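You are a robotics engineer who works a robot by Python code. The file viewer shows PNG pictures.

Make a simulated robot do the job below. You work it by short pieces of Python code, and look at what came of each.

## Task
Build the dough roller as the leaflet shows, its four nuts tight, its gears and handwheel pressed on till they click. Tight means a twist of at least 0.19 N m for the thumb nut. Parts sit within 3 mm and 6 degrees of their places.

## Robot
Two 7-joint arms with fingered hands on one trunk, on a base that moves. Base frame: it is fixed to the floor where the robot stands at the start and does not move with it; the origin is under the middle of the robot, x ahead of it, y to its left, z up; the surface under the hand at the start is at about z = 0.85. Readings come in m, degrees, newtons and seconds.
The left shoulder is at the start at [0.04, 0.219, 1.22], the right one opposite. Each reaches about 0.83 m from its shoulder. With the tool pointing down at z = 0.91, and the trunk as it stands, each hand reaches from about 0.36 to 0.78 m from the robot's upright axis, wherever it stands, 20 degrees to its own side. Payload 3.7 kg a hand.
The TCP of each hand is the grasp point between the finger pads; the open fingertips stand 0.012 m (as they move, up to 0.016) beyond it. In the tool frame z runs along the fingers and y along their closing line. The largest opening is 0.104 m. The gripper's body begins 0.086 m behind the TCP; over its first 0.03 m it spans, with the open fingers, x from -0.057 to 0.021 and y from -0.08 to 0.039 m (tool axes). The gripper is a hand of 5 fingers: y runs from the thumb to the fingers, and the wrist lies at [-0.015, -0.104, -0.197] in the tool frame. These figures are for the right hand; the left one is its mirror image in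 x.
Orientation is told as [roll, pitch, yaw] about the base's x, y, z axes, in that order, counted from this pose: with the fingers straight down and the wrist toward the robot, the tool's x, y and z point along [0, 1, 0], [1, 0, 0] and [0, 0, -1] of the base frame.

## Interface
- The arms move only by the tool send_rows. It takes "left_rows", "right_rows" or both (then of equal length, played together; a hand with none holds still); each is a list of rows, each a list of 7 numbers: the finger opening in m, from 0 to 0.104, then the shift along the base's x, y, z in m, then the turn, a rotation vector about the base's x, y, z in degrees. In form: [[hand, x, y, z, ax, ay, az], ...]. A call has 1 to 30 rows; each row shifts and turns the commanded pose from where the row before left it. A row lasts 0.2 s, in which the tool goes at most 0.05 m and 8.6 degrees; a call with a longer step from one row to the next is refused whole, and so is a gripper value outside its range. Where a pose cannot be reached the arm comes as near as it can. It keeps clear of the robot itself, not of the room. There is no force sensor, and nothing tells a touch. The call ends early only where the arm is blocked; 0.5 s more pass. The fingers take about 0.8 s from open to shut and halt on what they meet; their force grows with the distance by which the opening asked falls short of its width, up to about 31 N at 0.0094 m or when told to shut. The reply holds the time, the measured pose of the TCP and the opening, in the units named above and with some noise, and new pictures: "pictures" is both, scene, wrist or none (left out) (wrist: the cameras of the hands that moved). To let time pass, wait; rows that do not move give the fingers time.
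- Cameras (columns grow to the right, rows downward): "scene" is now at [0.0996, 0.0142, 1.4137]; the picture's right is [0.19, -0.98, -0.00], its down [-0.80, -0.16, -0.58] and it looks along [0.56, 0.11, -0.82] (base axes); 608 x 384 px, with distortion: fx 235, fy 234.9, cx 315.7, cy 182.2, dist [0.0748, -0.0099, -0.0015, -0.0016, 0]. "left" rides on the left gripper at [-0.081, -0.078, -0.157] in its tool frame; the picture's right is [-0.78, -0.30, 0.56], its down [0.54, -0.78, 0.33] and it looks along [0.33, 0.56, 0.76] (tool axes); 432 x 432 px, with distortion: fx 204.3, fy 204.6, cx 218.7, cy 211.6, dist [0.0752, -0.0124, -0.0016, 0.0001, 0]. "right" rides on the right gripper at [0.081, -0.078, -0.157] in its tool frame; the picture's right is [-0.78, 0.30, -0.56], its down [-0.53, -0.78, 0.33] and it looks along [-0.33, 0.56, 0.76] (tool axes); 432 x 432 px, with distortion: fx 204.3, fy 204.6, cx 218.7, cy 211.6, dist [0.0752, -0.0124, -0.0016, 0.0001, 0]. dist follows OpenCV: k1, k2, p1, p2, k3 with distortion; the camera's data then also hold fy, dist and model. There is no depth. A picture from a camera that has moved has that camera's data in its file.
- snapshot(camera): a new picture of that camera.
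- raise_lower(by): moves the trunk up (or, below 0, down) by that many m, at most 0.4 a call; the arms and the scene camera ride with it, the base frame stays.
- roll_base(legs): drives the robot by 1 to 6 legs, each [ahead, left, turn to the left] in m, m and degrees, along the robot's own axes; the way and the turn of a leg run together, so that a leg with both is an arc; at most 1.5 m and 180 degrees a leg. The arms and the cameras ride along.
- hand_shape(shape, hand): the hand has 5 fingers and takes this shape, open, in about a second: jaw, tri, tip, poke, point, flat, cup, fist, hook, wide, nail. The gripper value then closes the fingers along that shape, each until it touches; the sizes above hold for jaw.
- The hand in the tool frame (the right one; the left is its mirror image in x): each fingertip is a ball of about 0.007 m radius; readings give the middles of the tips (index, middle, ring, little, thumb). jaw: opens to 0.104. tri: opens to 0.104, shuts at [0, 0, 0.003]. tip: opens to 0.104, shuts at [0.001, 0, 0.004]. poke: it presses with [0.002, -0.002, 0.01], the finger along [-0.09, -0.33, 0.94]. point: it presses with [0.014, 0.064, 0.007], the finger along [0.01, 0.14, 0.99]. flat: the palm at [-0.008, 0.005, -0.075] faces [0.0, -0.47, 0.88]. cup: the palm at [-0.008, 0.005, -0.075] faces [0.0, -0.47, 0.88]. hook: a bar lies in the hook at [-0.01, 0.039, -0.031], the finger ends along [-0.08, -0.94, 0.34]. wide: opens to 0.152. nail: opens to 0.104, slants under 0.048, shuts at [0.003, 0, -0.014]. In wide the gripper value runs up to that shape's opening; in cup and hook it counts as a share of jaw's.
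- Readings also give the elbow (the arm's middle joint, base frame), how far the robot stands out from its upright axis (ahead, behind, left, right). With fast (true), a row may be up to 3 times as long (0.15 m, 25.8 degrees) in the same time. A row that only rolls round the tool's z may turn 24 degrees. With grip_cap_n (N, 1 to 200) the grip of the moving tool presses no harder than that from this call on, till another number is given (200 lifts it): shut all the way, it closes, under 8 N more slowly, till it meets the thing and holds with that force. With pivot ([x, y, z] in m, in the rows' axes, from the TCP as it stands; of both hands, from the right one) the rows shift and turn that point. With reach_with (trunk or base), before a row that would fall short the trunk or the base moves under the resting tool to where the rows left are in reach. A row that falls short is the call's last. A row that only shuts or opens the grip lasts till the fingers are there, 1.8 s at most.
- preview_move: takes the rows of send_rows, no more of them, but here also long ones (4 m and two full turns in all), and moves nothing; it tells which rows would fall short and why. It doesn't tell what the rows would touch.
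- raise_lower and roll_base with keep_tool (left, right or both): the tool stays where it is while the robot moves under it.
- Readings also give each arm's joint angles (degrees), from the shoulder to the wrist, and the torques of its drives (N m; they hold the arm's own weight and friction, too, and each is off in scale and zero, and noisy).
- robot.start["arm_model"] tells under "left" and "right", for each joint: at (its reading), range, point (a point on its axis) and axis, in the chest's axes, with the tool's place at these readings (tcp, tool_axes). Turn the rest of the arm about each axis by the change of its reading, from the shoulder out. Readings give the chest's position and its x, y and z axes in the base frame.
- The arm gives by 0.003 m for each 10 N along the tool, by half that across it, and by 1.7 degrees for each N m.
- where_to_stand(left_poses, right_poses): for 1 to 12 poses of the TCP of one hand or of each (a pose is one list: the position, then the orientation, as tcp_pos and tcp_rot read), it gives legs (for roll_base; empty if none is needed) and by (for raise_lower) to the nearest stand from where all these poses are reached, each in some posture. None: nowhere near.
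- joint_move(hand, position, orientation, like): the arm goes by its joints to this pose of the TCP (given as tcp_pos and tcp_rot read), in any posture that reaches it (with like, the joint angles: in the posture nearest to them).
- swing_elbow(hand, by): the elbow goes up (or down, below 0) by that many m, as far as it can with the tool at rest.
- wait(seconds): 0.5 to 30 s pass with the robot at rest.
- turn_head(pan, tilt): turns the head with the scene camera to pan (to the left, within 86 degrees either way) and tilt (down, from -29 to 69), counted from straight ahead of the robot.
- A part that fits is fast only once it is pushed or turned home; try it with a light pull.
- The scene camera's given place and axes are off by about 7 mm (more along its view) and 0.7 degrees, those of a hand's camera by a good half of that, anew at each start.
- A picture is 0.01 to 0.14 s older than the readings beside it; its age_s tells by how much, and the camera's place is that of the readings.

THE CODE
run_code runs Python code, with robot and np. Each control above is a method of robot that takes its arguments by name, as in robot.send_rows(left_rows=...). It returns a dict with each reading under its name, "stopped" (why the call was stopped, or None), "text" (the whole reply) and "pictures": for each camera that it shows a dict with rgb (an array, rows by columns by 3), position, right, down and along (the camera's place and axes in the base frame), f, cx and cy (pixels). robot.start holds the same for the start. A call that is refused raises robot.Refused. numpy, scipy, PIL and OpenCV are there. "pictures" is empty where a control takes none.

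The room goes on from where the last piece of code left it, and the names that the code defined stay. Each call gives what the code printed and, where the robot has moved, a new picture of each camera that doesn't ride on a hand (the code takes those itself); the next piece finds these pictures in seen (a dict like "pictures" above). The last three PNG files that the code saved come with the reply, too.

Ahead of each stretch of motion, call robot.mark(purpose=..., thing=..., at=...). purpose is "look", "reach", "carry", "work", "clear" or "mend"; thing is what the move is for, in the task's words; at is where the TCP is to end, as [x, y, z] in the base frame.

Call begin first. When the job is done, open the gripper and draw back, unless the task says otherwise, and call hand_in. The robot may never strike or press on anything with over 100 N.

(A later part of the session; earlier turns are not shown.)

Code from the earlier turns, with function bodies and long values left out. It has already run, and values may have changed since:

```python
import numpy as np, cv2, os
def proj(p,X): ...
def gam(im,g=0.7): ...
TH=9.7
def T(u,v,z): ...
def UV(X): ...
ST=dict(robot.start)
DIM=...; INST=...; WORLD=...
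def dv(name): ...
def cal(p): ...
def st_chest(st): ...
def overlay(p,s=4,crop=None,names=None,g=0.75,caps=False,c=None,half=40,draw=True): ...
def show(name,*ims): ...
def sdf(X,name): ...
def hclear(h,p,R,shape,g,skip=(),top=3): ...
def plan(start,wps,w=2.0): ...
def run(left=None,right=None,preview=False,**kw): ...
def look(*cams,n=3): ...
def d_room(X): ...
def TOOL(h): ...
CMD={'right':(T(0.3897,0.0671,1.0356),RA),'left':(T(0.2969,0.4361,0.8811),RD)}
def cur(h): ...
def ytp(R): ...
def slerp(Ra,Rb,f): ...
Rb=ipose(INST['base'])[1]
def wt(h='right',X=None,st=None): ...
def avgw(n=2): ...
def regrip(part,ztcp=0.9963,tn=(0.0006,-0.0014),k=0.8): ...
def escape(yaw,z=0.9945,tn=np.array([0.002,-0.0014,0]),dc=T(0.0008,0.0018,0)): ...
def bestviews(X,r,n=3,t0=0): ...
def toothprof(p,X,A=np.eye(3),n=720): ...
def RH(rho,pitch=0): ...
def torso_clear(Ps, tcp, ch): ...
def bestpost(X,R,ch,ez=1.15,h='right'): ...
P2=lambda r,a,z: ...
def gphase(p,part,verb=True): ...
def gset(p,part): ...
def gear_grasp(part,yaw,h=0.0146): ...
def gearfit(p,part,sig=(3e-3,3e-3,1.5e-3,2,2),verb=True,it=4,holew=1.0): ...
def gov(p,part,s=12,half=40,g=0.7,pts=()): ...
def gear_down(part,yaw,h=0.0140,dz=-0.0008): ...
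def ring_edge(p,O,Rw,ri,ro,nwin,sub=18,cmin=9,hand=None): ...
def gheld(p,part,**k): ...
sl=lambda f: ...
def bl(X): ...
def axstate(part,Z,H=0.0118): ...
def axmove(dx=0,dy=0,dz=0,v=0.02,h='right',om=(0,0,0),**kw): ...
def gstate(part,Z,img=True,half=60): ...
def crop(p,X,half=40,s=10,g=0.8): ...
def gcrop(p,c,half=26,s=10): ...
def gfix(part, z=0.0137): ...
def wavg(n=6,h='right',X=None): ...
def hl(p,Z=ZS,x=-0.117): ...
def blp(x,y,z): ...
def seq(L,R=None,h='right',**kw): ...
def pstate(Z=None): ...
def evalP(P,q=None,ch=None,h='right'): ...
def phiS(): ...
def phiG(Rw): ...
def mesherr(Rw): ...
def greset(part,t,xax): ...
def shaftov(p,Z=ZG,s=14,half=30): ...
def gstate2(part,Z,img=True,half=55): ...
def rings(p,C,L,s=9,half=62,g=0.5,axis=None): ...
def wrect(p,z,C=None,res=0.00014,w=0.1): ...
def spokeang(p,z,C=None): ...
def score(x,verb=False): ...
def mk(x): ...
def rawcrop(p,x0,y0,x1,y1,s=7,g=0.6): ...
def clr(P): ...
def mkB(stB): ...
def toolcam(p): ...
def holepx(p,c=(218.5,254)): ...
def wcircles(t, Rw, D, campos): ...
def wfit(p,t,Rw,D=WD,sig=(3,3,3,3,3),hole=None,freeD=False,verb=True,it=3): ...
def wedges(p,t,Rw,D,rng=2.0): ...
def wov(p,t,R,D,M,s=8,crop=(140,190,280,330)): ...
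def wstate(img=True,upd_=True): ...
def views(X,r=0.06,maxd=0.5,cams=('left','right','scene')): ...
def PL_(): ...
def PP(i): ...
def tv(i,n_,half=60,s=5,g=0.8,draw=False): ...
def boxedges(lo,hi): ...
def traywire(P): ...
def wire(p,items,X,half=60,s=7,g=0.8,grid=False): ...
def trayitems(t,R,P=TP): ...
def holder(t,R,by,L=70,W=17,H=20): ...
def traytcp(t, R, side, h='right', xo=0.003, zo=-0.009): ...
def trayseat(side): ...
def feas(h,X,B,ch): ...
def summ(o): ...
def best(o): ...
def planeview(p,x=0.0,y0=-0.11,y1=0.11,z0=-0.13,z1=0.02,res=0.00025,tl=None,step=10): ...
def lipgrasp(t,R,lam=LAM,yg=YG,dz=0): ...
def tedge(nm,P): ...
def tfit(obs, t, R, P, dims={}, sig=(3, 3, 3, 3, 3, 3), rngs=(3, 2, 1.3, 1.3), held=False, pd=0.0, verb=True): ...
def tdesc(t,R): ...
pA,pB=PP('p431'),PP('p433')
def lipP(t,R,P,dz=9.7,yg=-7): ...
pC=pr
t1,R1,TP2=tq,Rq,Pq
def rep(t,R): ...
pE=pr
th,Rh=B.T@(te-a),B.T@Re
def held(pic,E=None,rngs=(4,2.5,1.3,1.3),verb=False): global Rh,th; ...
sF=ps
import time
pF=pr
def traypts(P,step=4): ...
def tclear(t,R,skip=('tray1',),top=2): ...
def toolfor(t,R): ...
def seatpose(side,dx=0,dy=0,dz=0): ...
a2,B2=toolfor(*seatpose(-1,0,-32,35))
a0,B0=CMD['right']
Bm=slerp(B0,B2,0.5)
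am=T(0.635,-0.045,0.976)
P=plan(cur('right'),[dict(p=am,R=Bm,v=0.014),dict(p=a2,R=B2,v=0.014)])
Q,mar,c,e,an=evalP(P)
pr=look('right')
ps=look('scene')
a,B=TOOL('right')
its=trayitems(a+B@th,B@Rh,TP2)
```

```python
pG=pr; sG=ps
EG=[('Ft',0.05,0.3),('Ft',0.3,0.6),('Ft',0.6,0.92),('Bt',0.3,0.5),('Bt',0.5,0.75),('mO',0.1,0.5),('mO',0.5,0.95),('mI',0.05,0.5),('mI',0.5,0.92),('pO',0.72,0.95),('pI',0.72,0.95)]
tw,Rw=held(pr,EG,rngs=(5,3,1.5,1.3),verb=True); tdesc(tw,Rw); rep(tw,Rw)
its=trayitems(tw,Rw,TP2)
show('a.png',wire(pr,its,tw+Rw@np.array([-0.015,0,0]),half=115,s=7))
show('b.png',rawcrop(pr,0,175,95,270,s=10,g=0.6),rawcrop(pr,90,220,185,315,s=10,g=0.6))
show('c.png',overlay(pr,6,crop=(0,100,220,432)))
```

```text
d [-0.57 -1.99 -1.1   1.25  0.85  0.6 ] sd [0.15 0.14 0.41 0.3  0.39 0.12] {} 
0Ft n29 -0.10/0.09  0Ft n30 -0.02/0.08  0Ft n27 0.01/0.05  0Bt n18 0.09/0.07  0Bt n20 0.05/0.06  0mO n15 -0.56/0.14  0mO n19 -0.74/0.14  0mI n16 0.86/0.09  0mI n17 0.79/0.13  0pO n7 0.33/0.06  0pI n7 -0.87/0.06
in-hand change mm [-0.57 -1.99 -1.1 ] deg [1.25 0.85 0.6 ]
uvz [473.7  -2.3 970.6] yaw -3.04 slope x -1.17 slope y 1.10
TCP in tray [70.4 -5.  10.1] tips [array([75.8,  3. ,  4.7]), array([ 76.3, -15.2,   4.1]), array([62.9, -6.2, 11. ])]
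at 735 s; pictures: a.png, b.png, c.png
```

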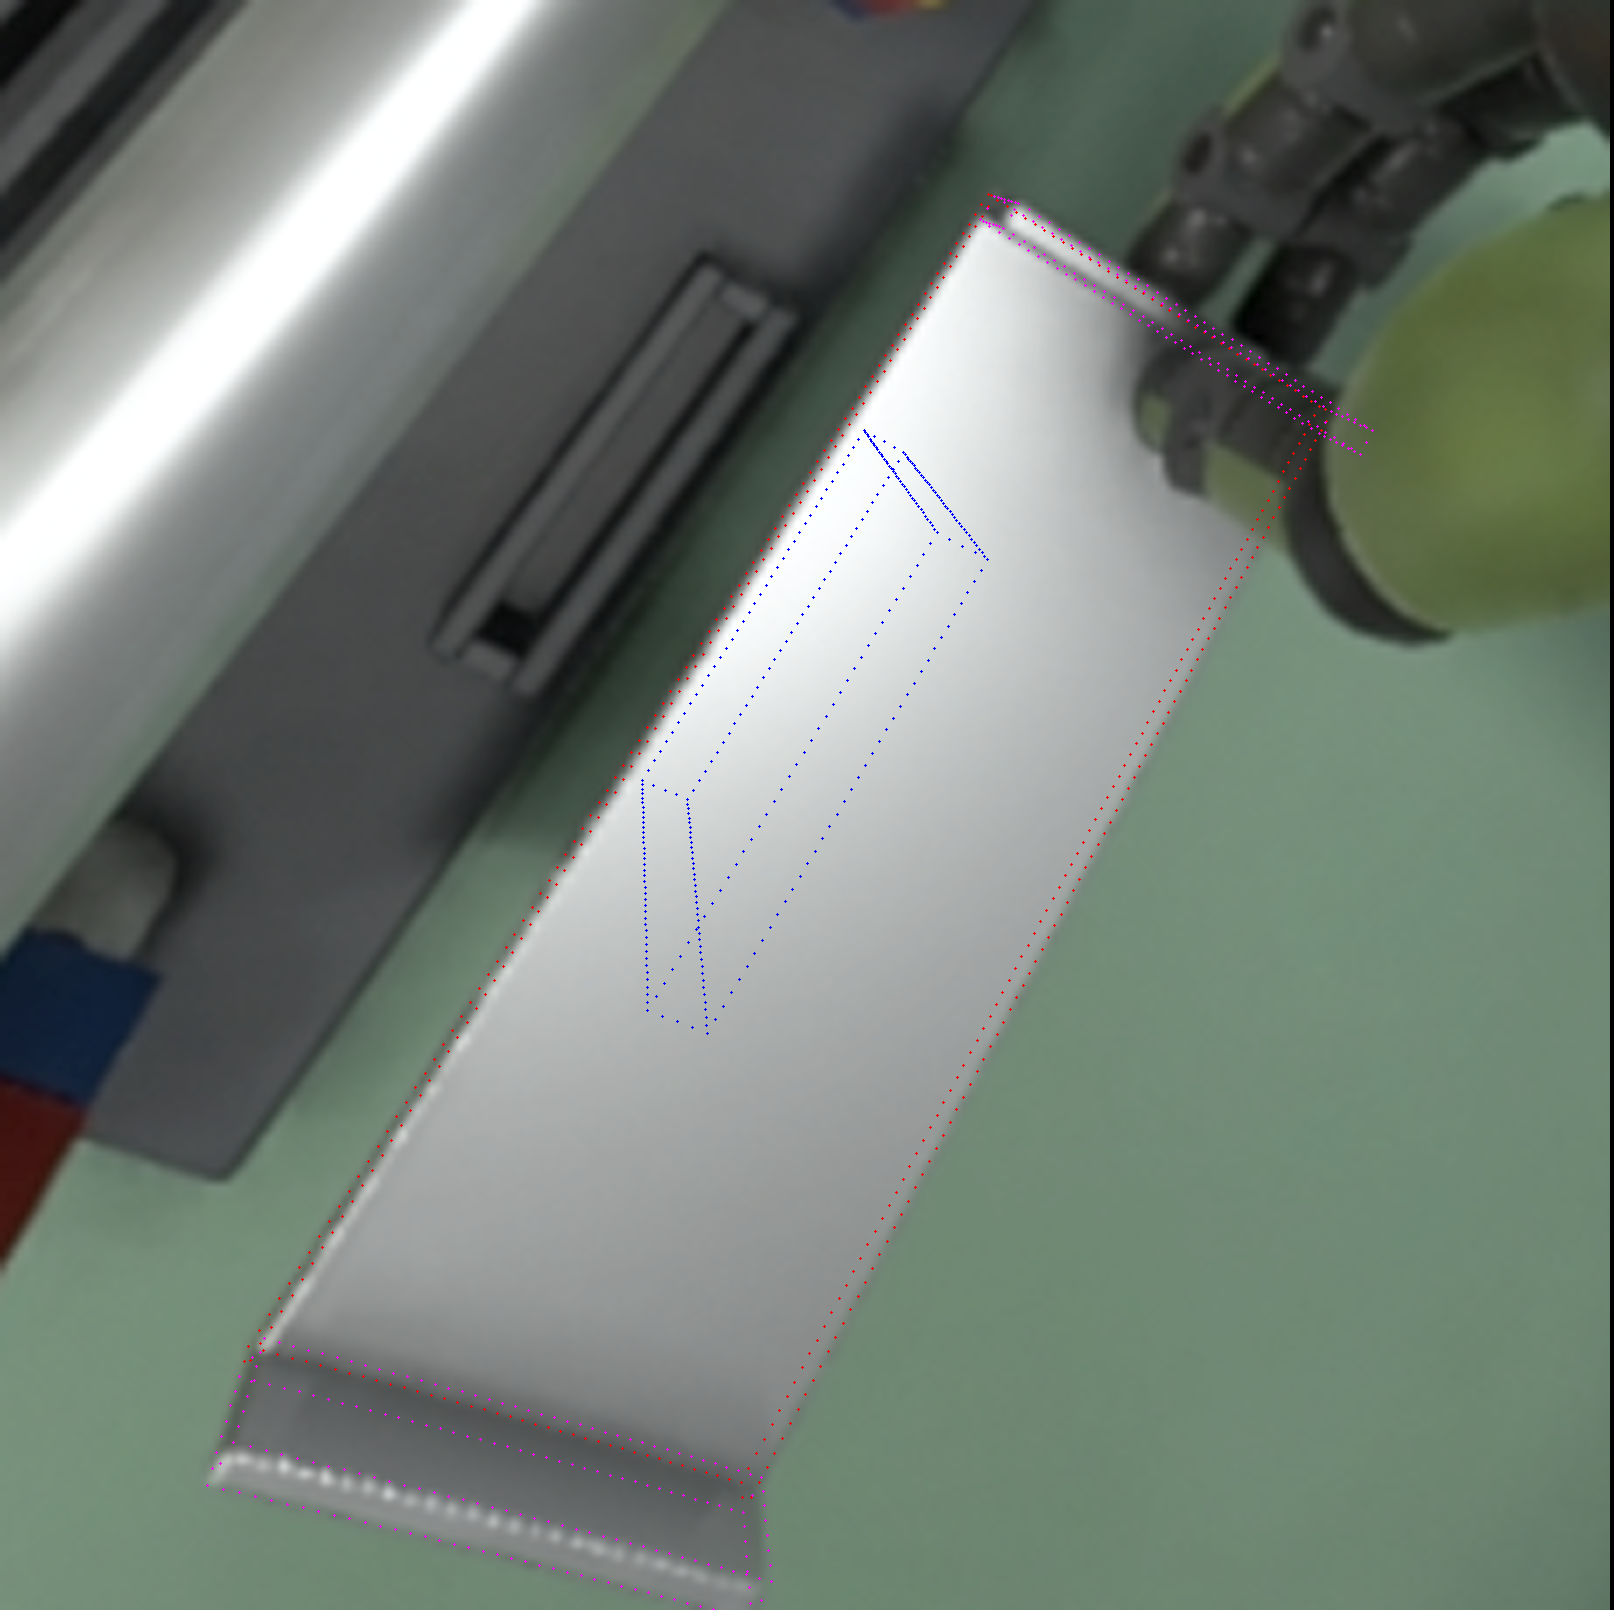

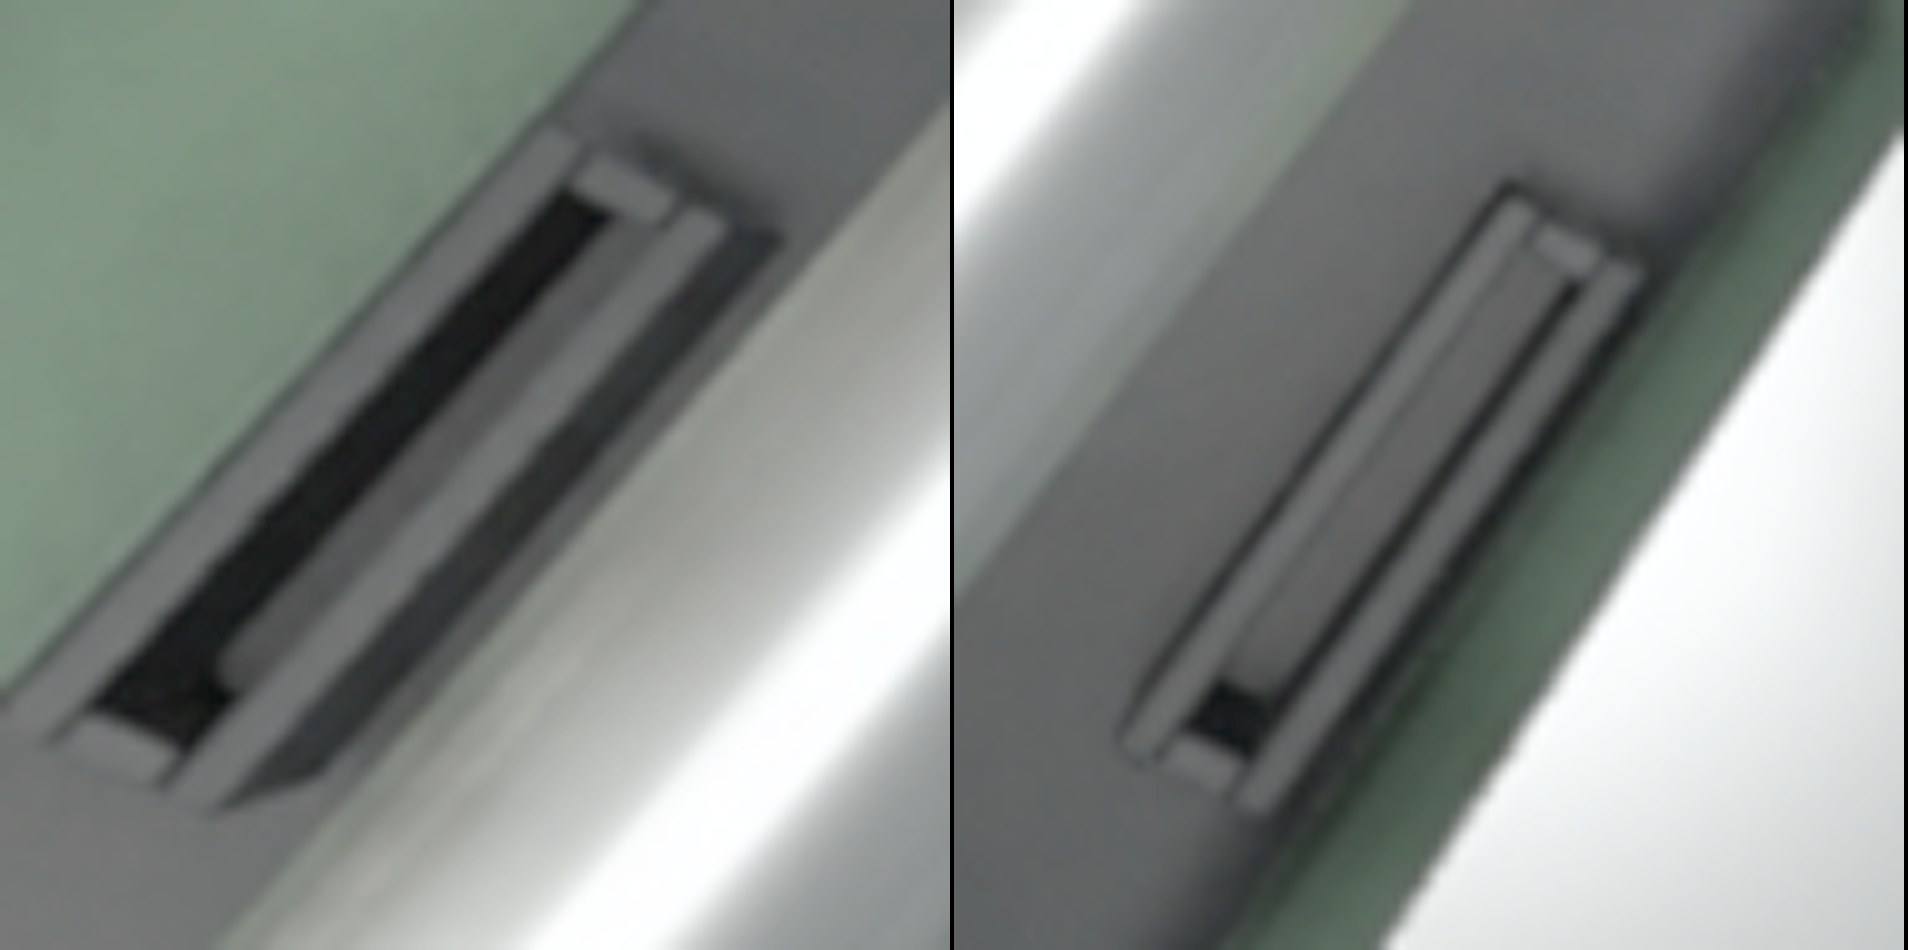

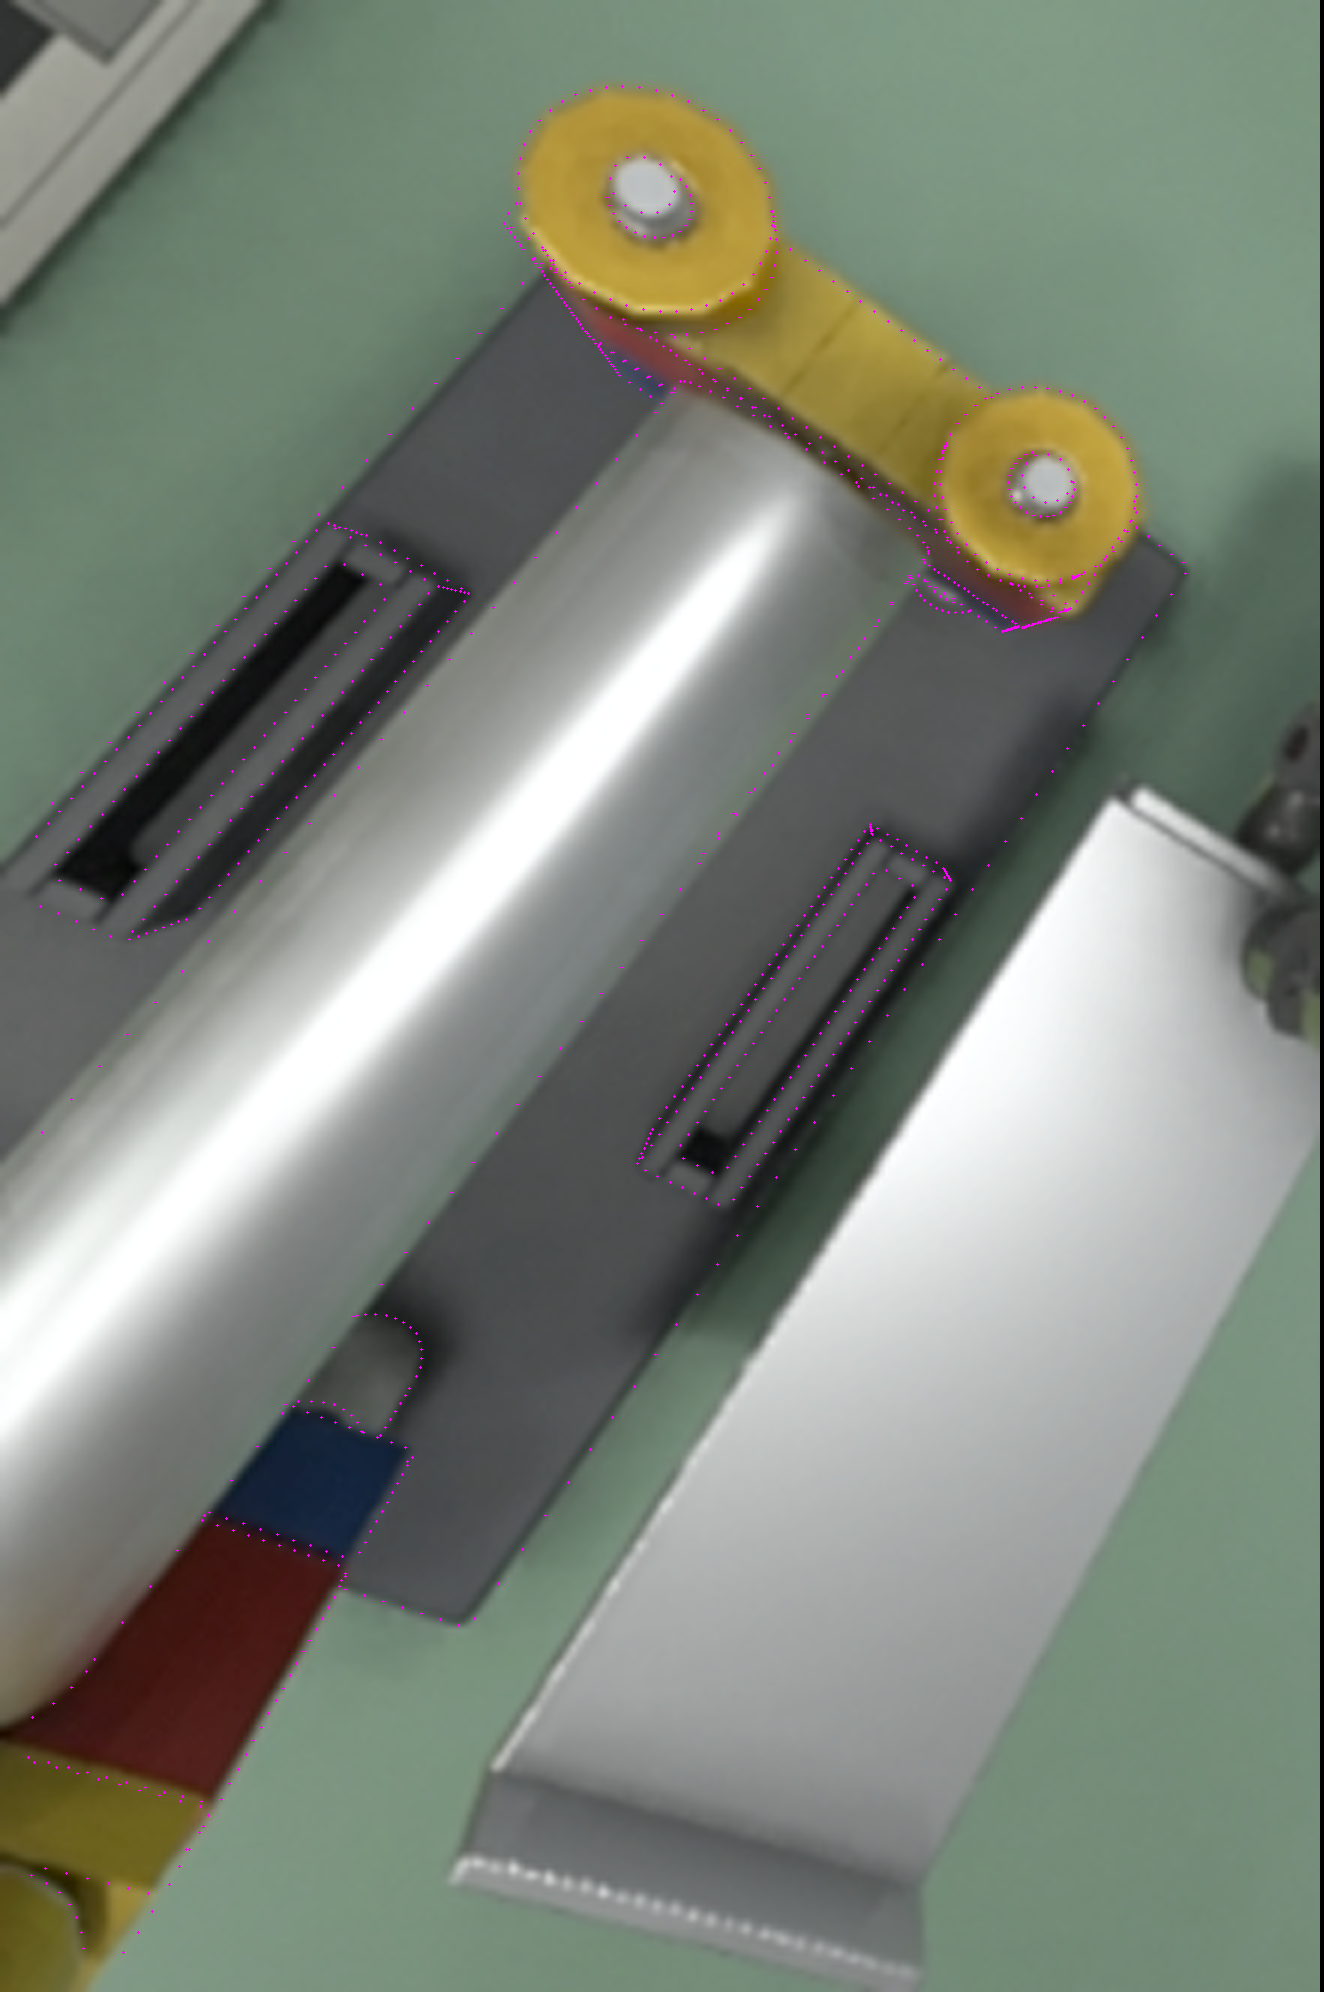

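```python
def crop2(p,x0,y0,x1,y1,s=14,g=0.7,its=None):
    im=overlay(p,s,crop=(x0,y0,x1,y1),draw=False,g=g).copy(); q=cal(p)
    for t,R,E,col in (its or []):
        for a,b in E:
            n=max(3,int(np.linalg.norm(b-a)/1.0)); pts=t+(a+(b-a)*np.linspace(0,1,n)[:,None])*1e-3@R.T
            for uv in proj(q,pts): cv2.circle(im,(int((uv[0]-x0+.5)*s),int((uv[1]-y0+.5)*s)),1,col,-1)
    return im
show('a.png',crop2(pF,175,215,245,285),crop2(pG,175,215,245,285))
show('b.png',crop2(pG,65,375,160,432,s=18,its=its))
show('c.png',crop2(pF,65,375,160,432,s=18))
```

```text
at 735 s; pictures: a.png, b.png, c.png
```

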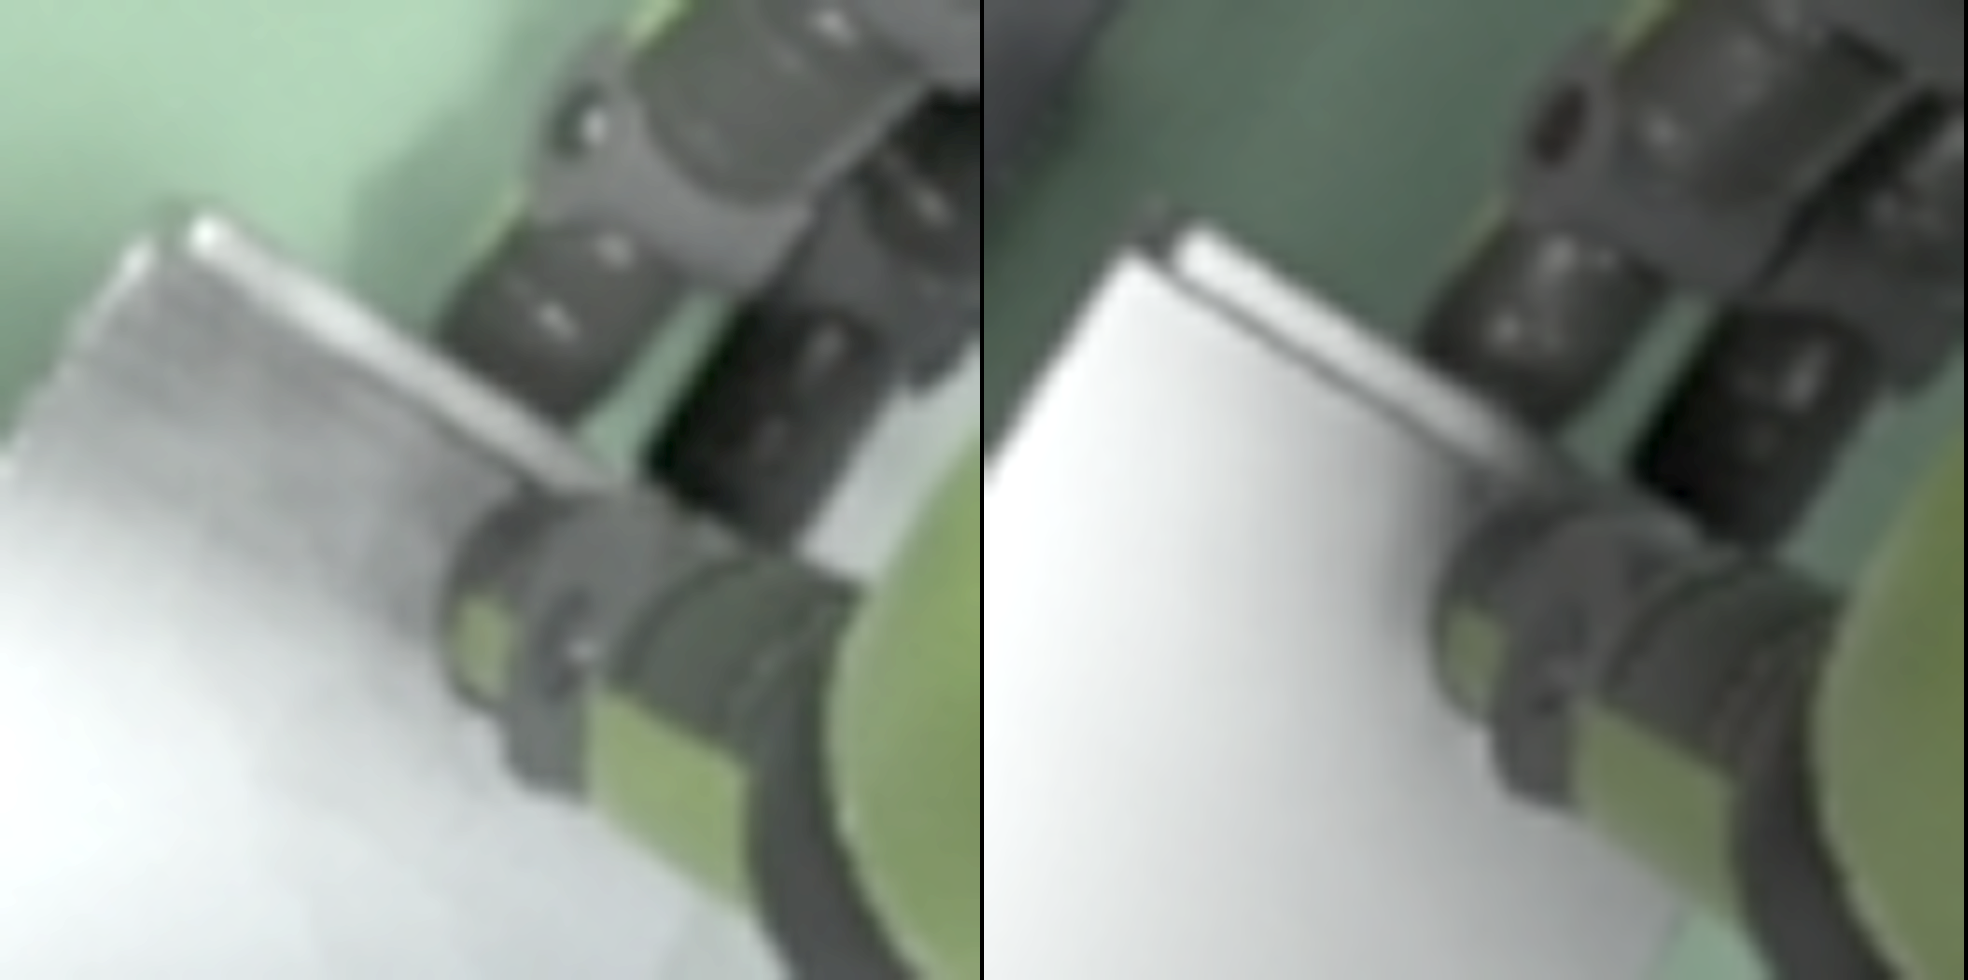

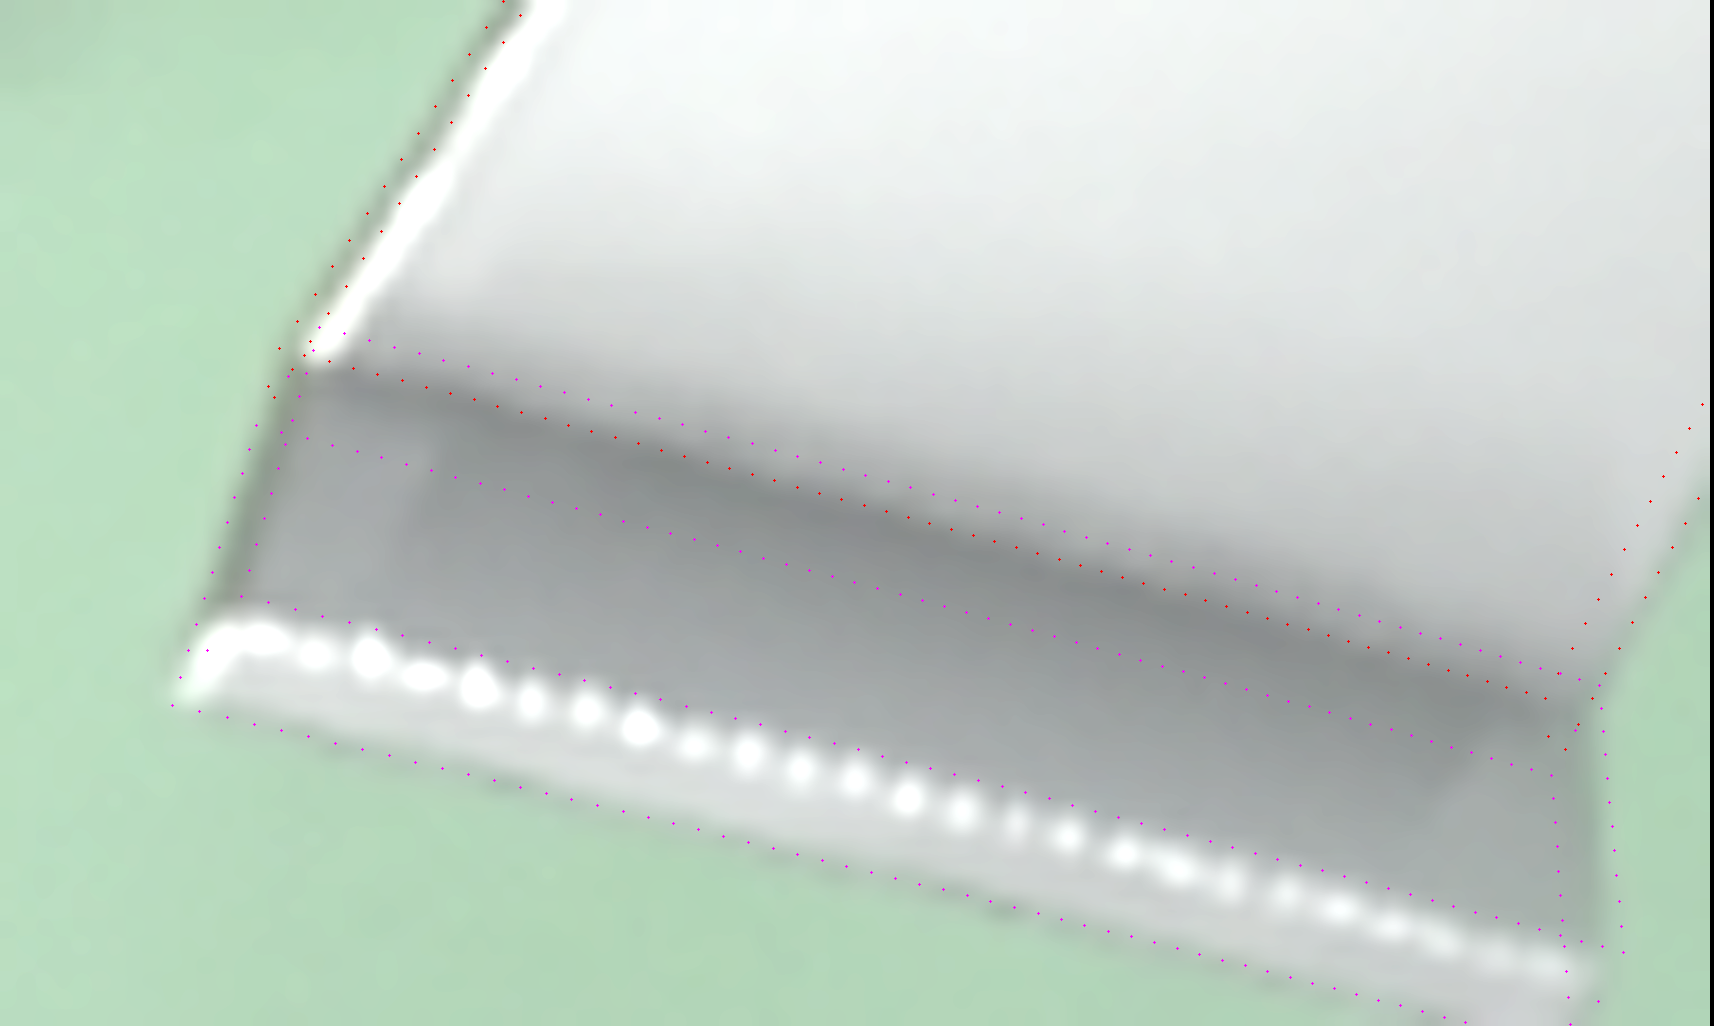

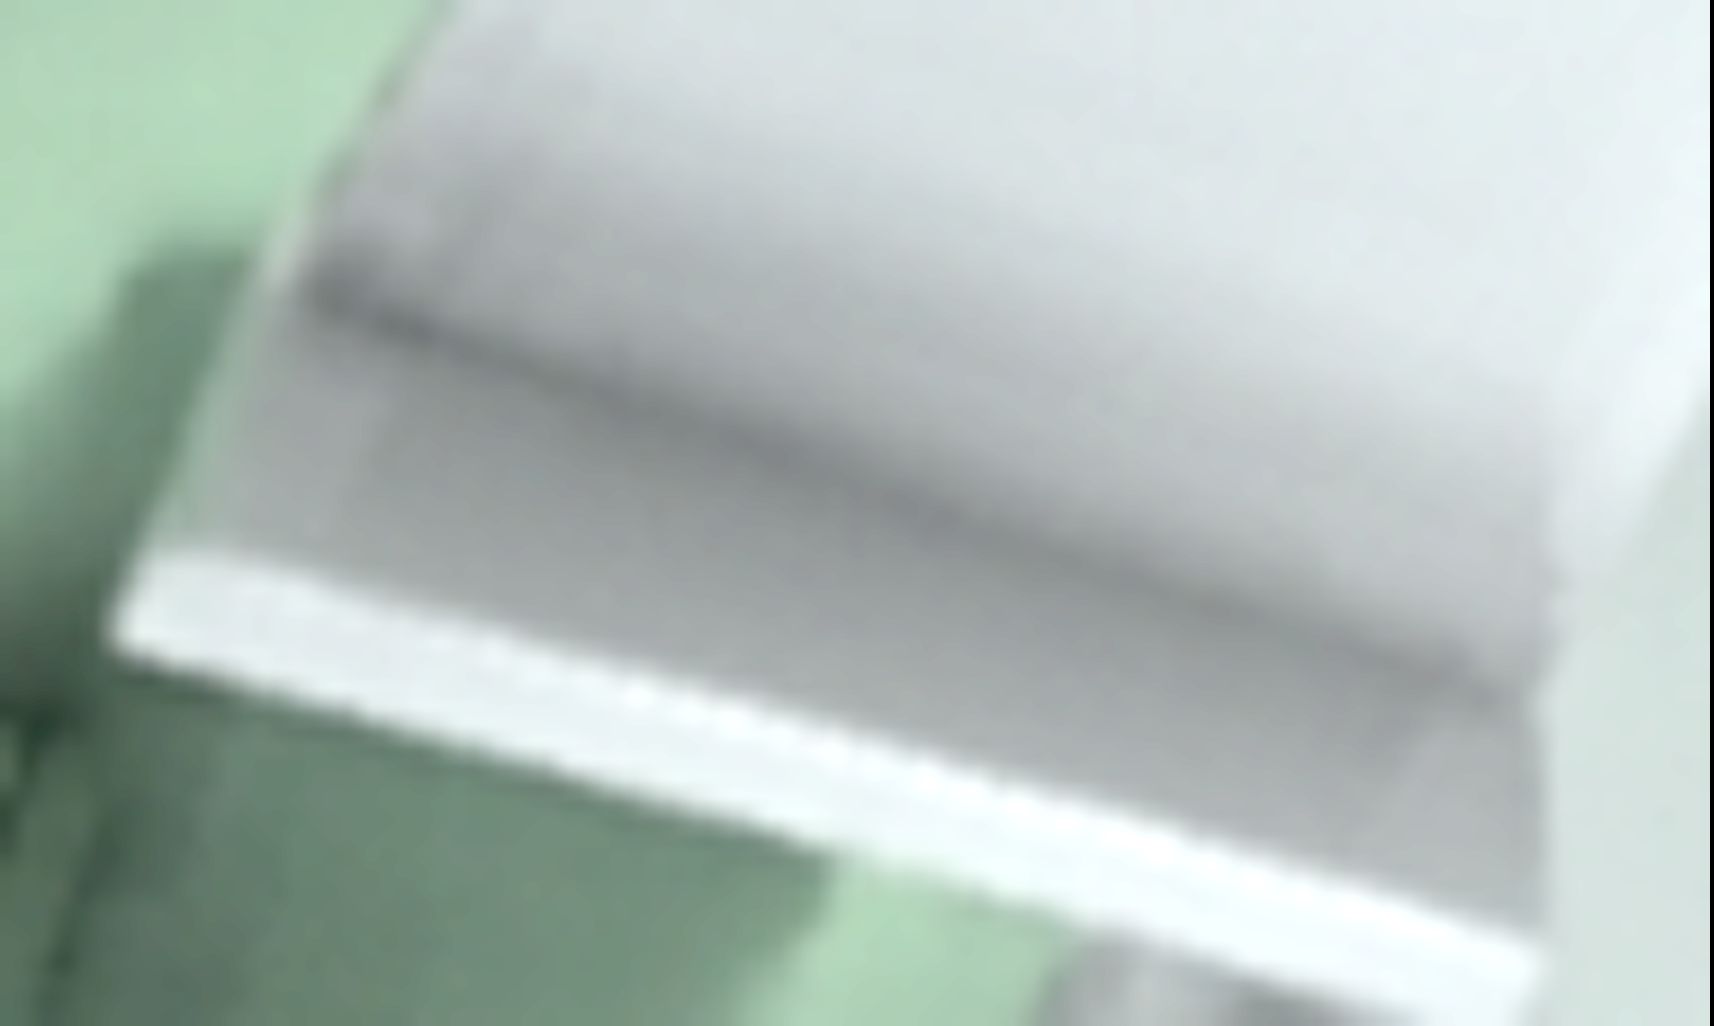

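```python
def topview(p,z,u0,u1,v0,v1,res=0.1,g=0.8,tick=5):
    us=np.arange(u1,u0,-res); vs=np.arange(v1,v0,-res); V,U=np.meshgrid(vs,us)
    o=T(0,0,0); eu=T(1,0,0)-o; ev=T(0,1,0)-o
    X=o+U[...,None]*1e-3*eu+V[...,None]*1e-3*ev+np.array([0,0,z*1e-3])
    uv=proj(cal(p),X.reshape(-1,3)).reshape(*U.shape,2).astype(np.float32)
    raw=cv2.remap(p['rgb'],uv[...,0],uv[...,1],cv2.INTER_CUBIC); im=gam(raw,g).copy()
    for uu in np.arange(np.ceil(u0/tick)*tick,u1,tick):
        r=int((u1-uu)/res); im[min(r,im.shape[0]-1),::12]=(255,0,0); cv2.putText(im,str(int(uu)),(0,r),0,0.4,(255,0,0),1)
    for vv in np.arange(np.ceil(v0/10)*10,v1,10):
        c=int((v1-vv)/res); im[::12,min(c,im.shape[1]-1)]=(255,0,0); cv2.putText(im,str(int(vv)),(c-12,12),0,0.4,(255,0,0),1)
    return im,raw,us,vs
H=878.8
ims=[topview(q,H,672,715,-150,-62)[0] for q in (pF,pB,pA,sF,sG,pC)]
show('a.png',np.vstack([np.hstack(ims[0:2]),np.hstack(ims[2:4]),np.hstack(ims[4:6])]))
for q in (pF,pB,pA,sF): print((UV(cal(q)['position'])*1e3).round(0))
```

```text
[ 626.  -43. 1147.]
[ 625.  -41. 1129.]
[ 553. -228. 1173.]
[ 113.   -3. 1426.]
at 735 s; pictures: a.png
```

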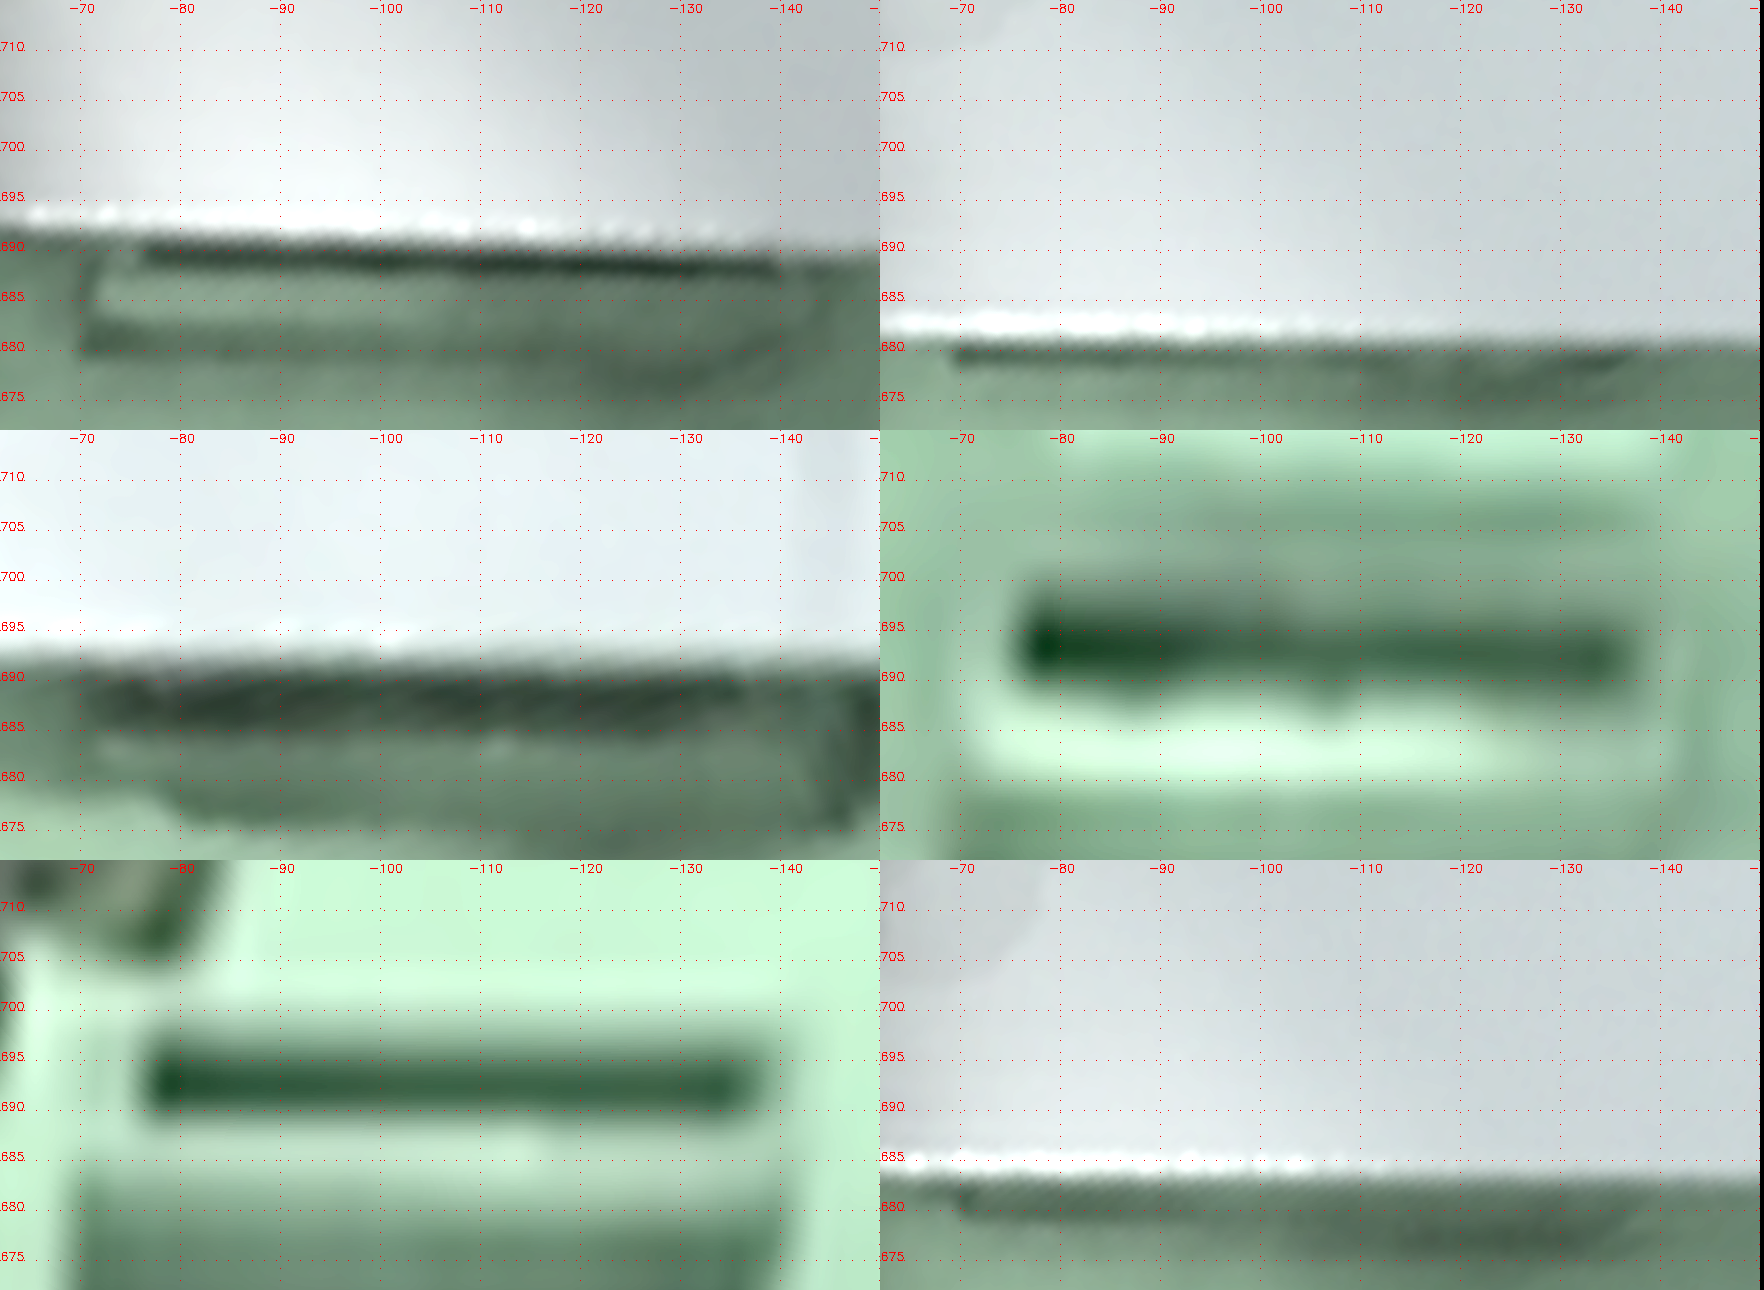

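```python
def leafrect(p,u0,u1,s0,s1,res=0.08,g=1.0):
    A=T(0,0.215,0.857); eu=T(1,0,0)-T(0,0,0); es=T(0,0.371,1.117)-A; es/=np.linalg.norm(es)
    us=np.arange(u0,u1,res); ss=np.arange(s1,s0,-res); U,S=np.meshgrid(us,ss)
    X=A+U[...,None]*1e-3*eu+S[...,None]*1e-3*es
    uv=proj(cal(p),X.reshape(-1,3)).reshape(*U.shape,2).astype(np.float32)
    return gam(cv2.remap(p['rgb'],uv[...,0],uv[...,1],cv2.INTER_CUBIC),g)
show('a.png',np.vstack([np.hstack([leafrect(q,575,700,5,100,res=0.13) for q in qq]) for qq in ((pB,pG),(pA,pF))]))
```

```text
at 735 s; pictures: a.png
```

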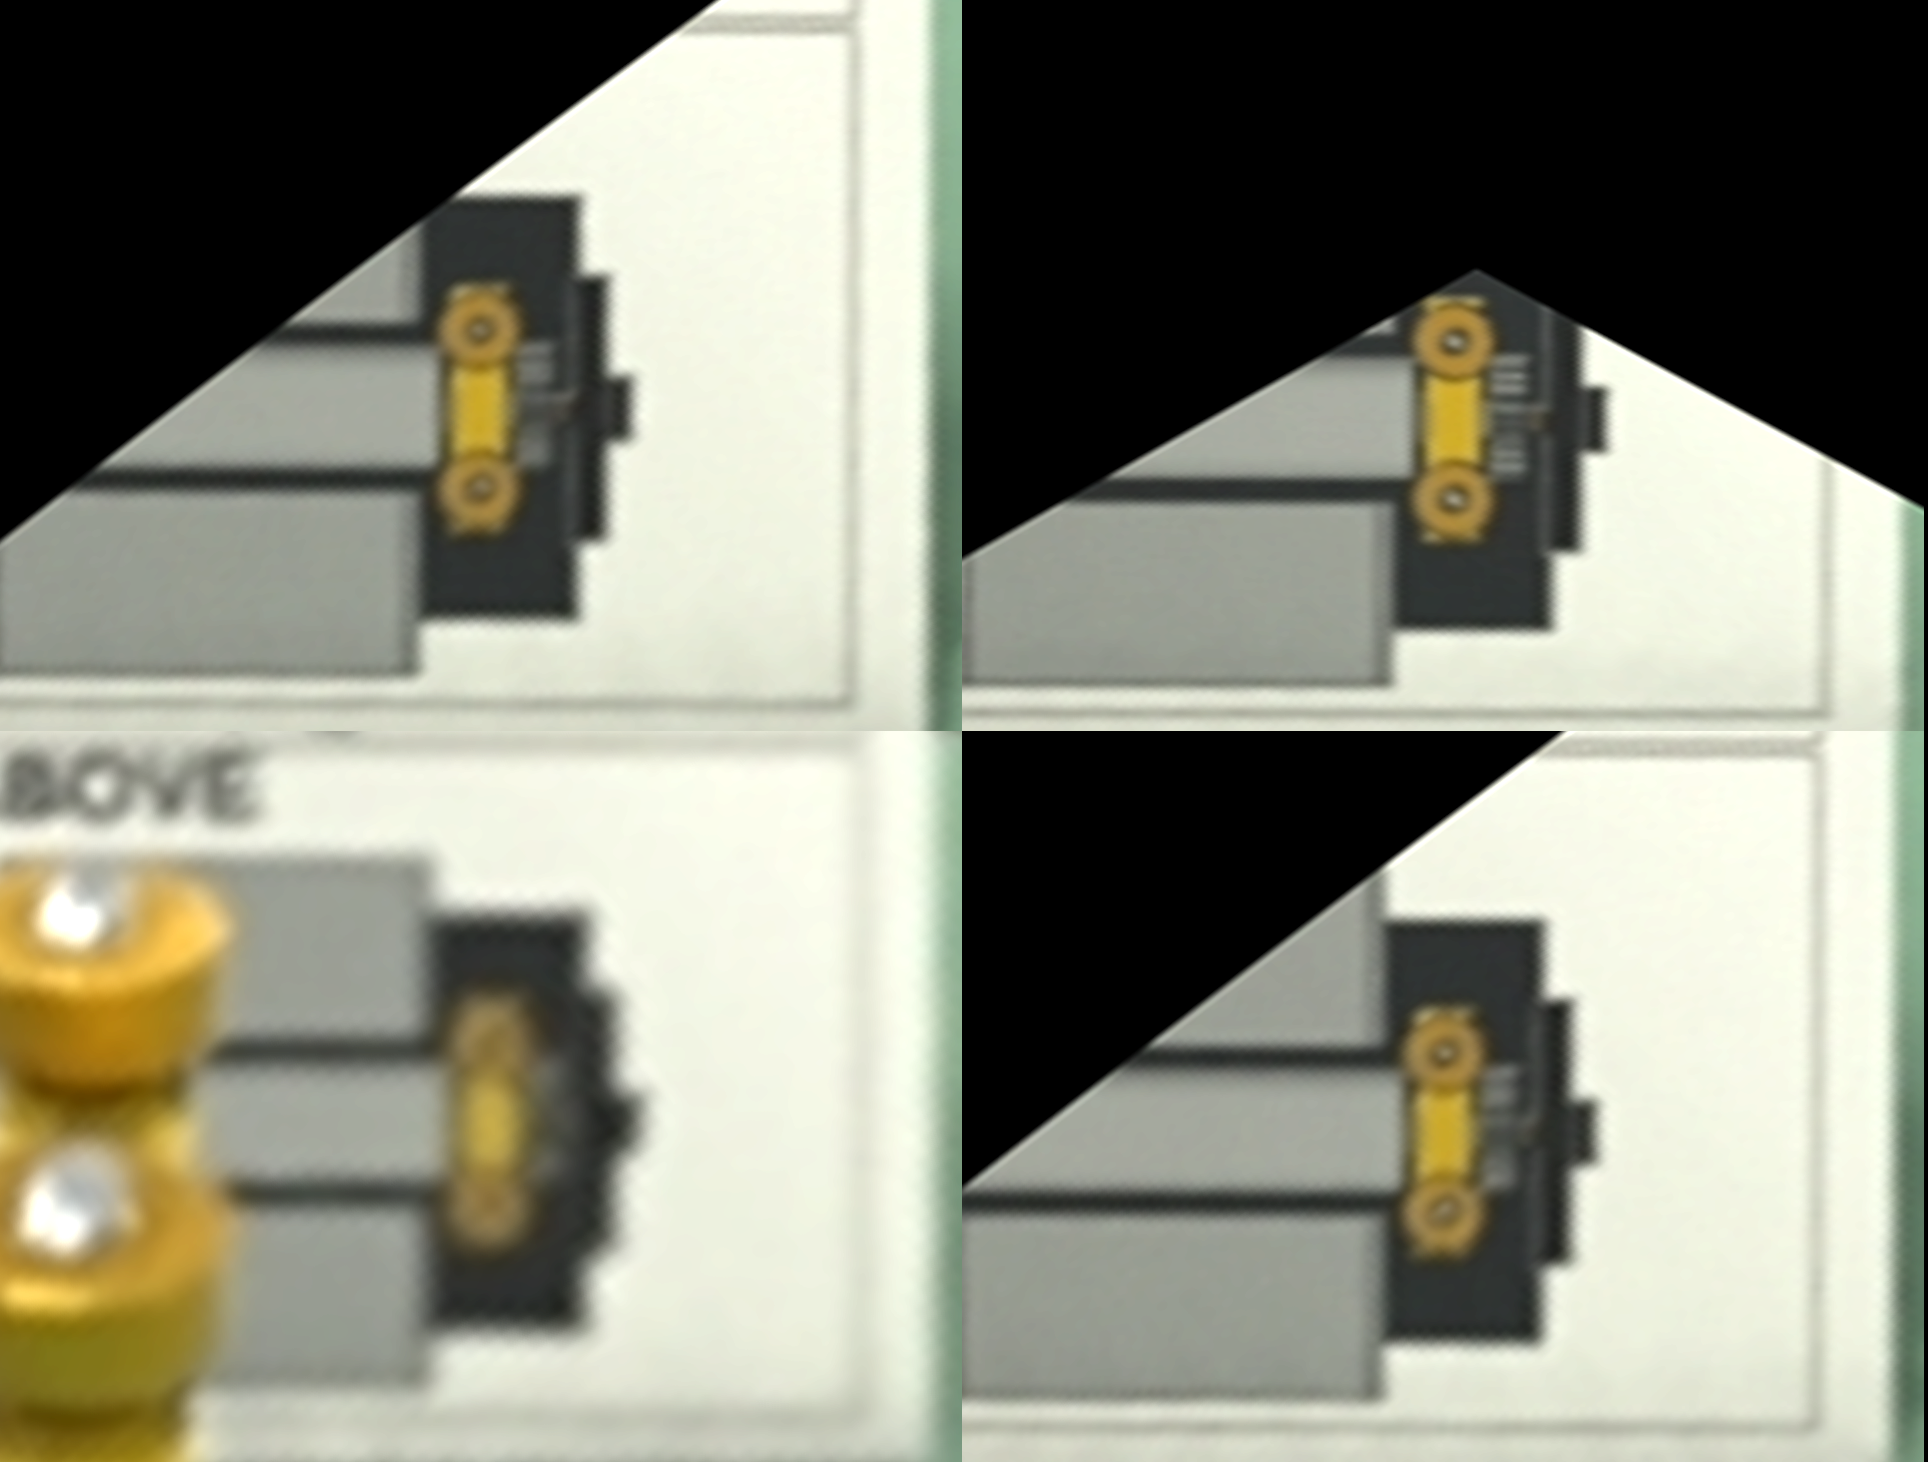

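```python
print({k:(round(dv(k)*1e3,2) if True else 0) for k in DIM if k.startswith(('b','s'))} if isinstance(DIM,dict) else DIM)
print(INST['base']['sig'], (UV(INST['base']['t'])*1e3).round(2), np.degrees(np.arctan2(Rb[1,0],Rb[0,0]))-TH)
print([k for k in pG.keys()])
```

```text
{'blueH': np.float64(27.57), 'barW': np.float64(17.67), 'barL': np.float64(79.68), 'sw': np.float64(52.01), 'spR': np.float64(9.52), 'spH': np.float64(29.45), 'spr': np.float64(4.42), 'bL': np.float64(248.42), 'bW': np.float64(139.02), 'bH': np.float64(12.79), 'sl': np.float64(184.12), 'sH': np.float64(144.3)}
(h, free=(), rngs=(3, 2, 1.2), verb=False, others=(), n=3)
[0.01   0.01   0.     0.     0.     0.1745] [482.49  89.87   0.  ] -3.706498805897759
['position', 'right', 'down', 'along', 'f', 'cx', 'cy', 'fy', 'dist', 'model', 'age_s', 'rgb', 'spread', 'cam', 'st', 'inst', 'id', 'tools', 'd', 'loose', 'given', 'caps']
at 735 s; pictures: none, as the robot has not moved
```

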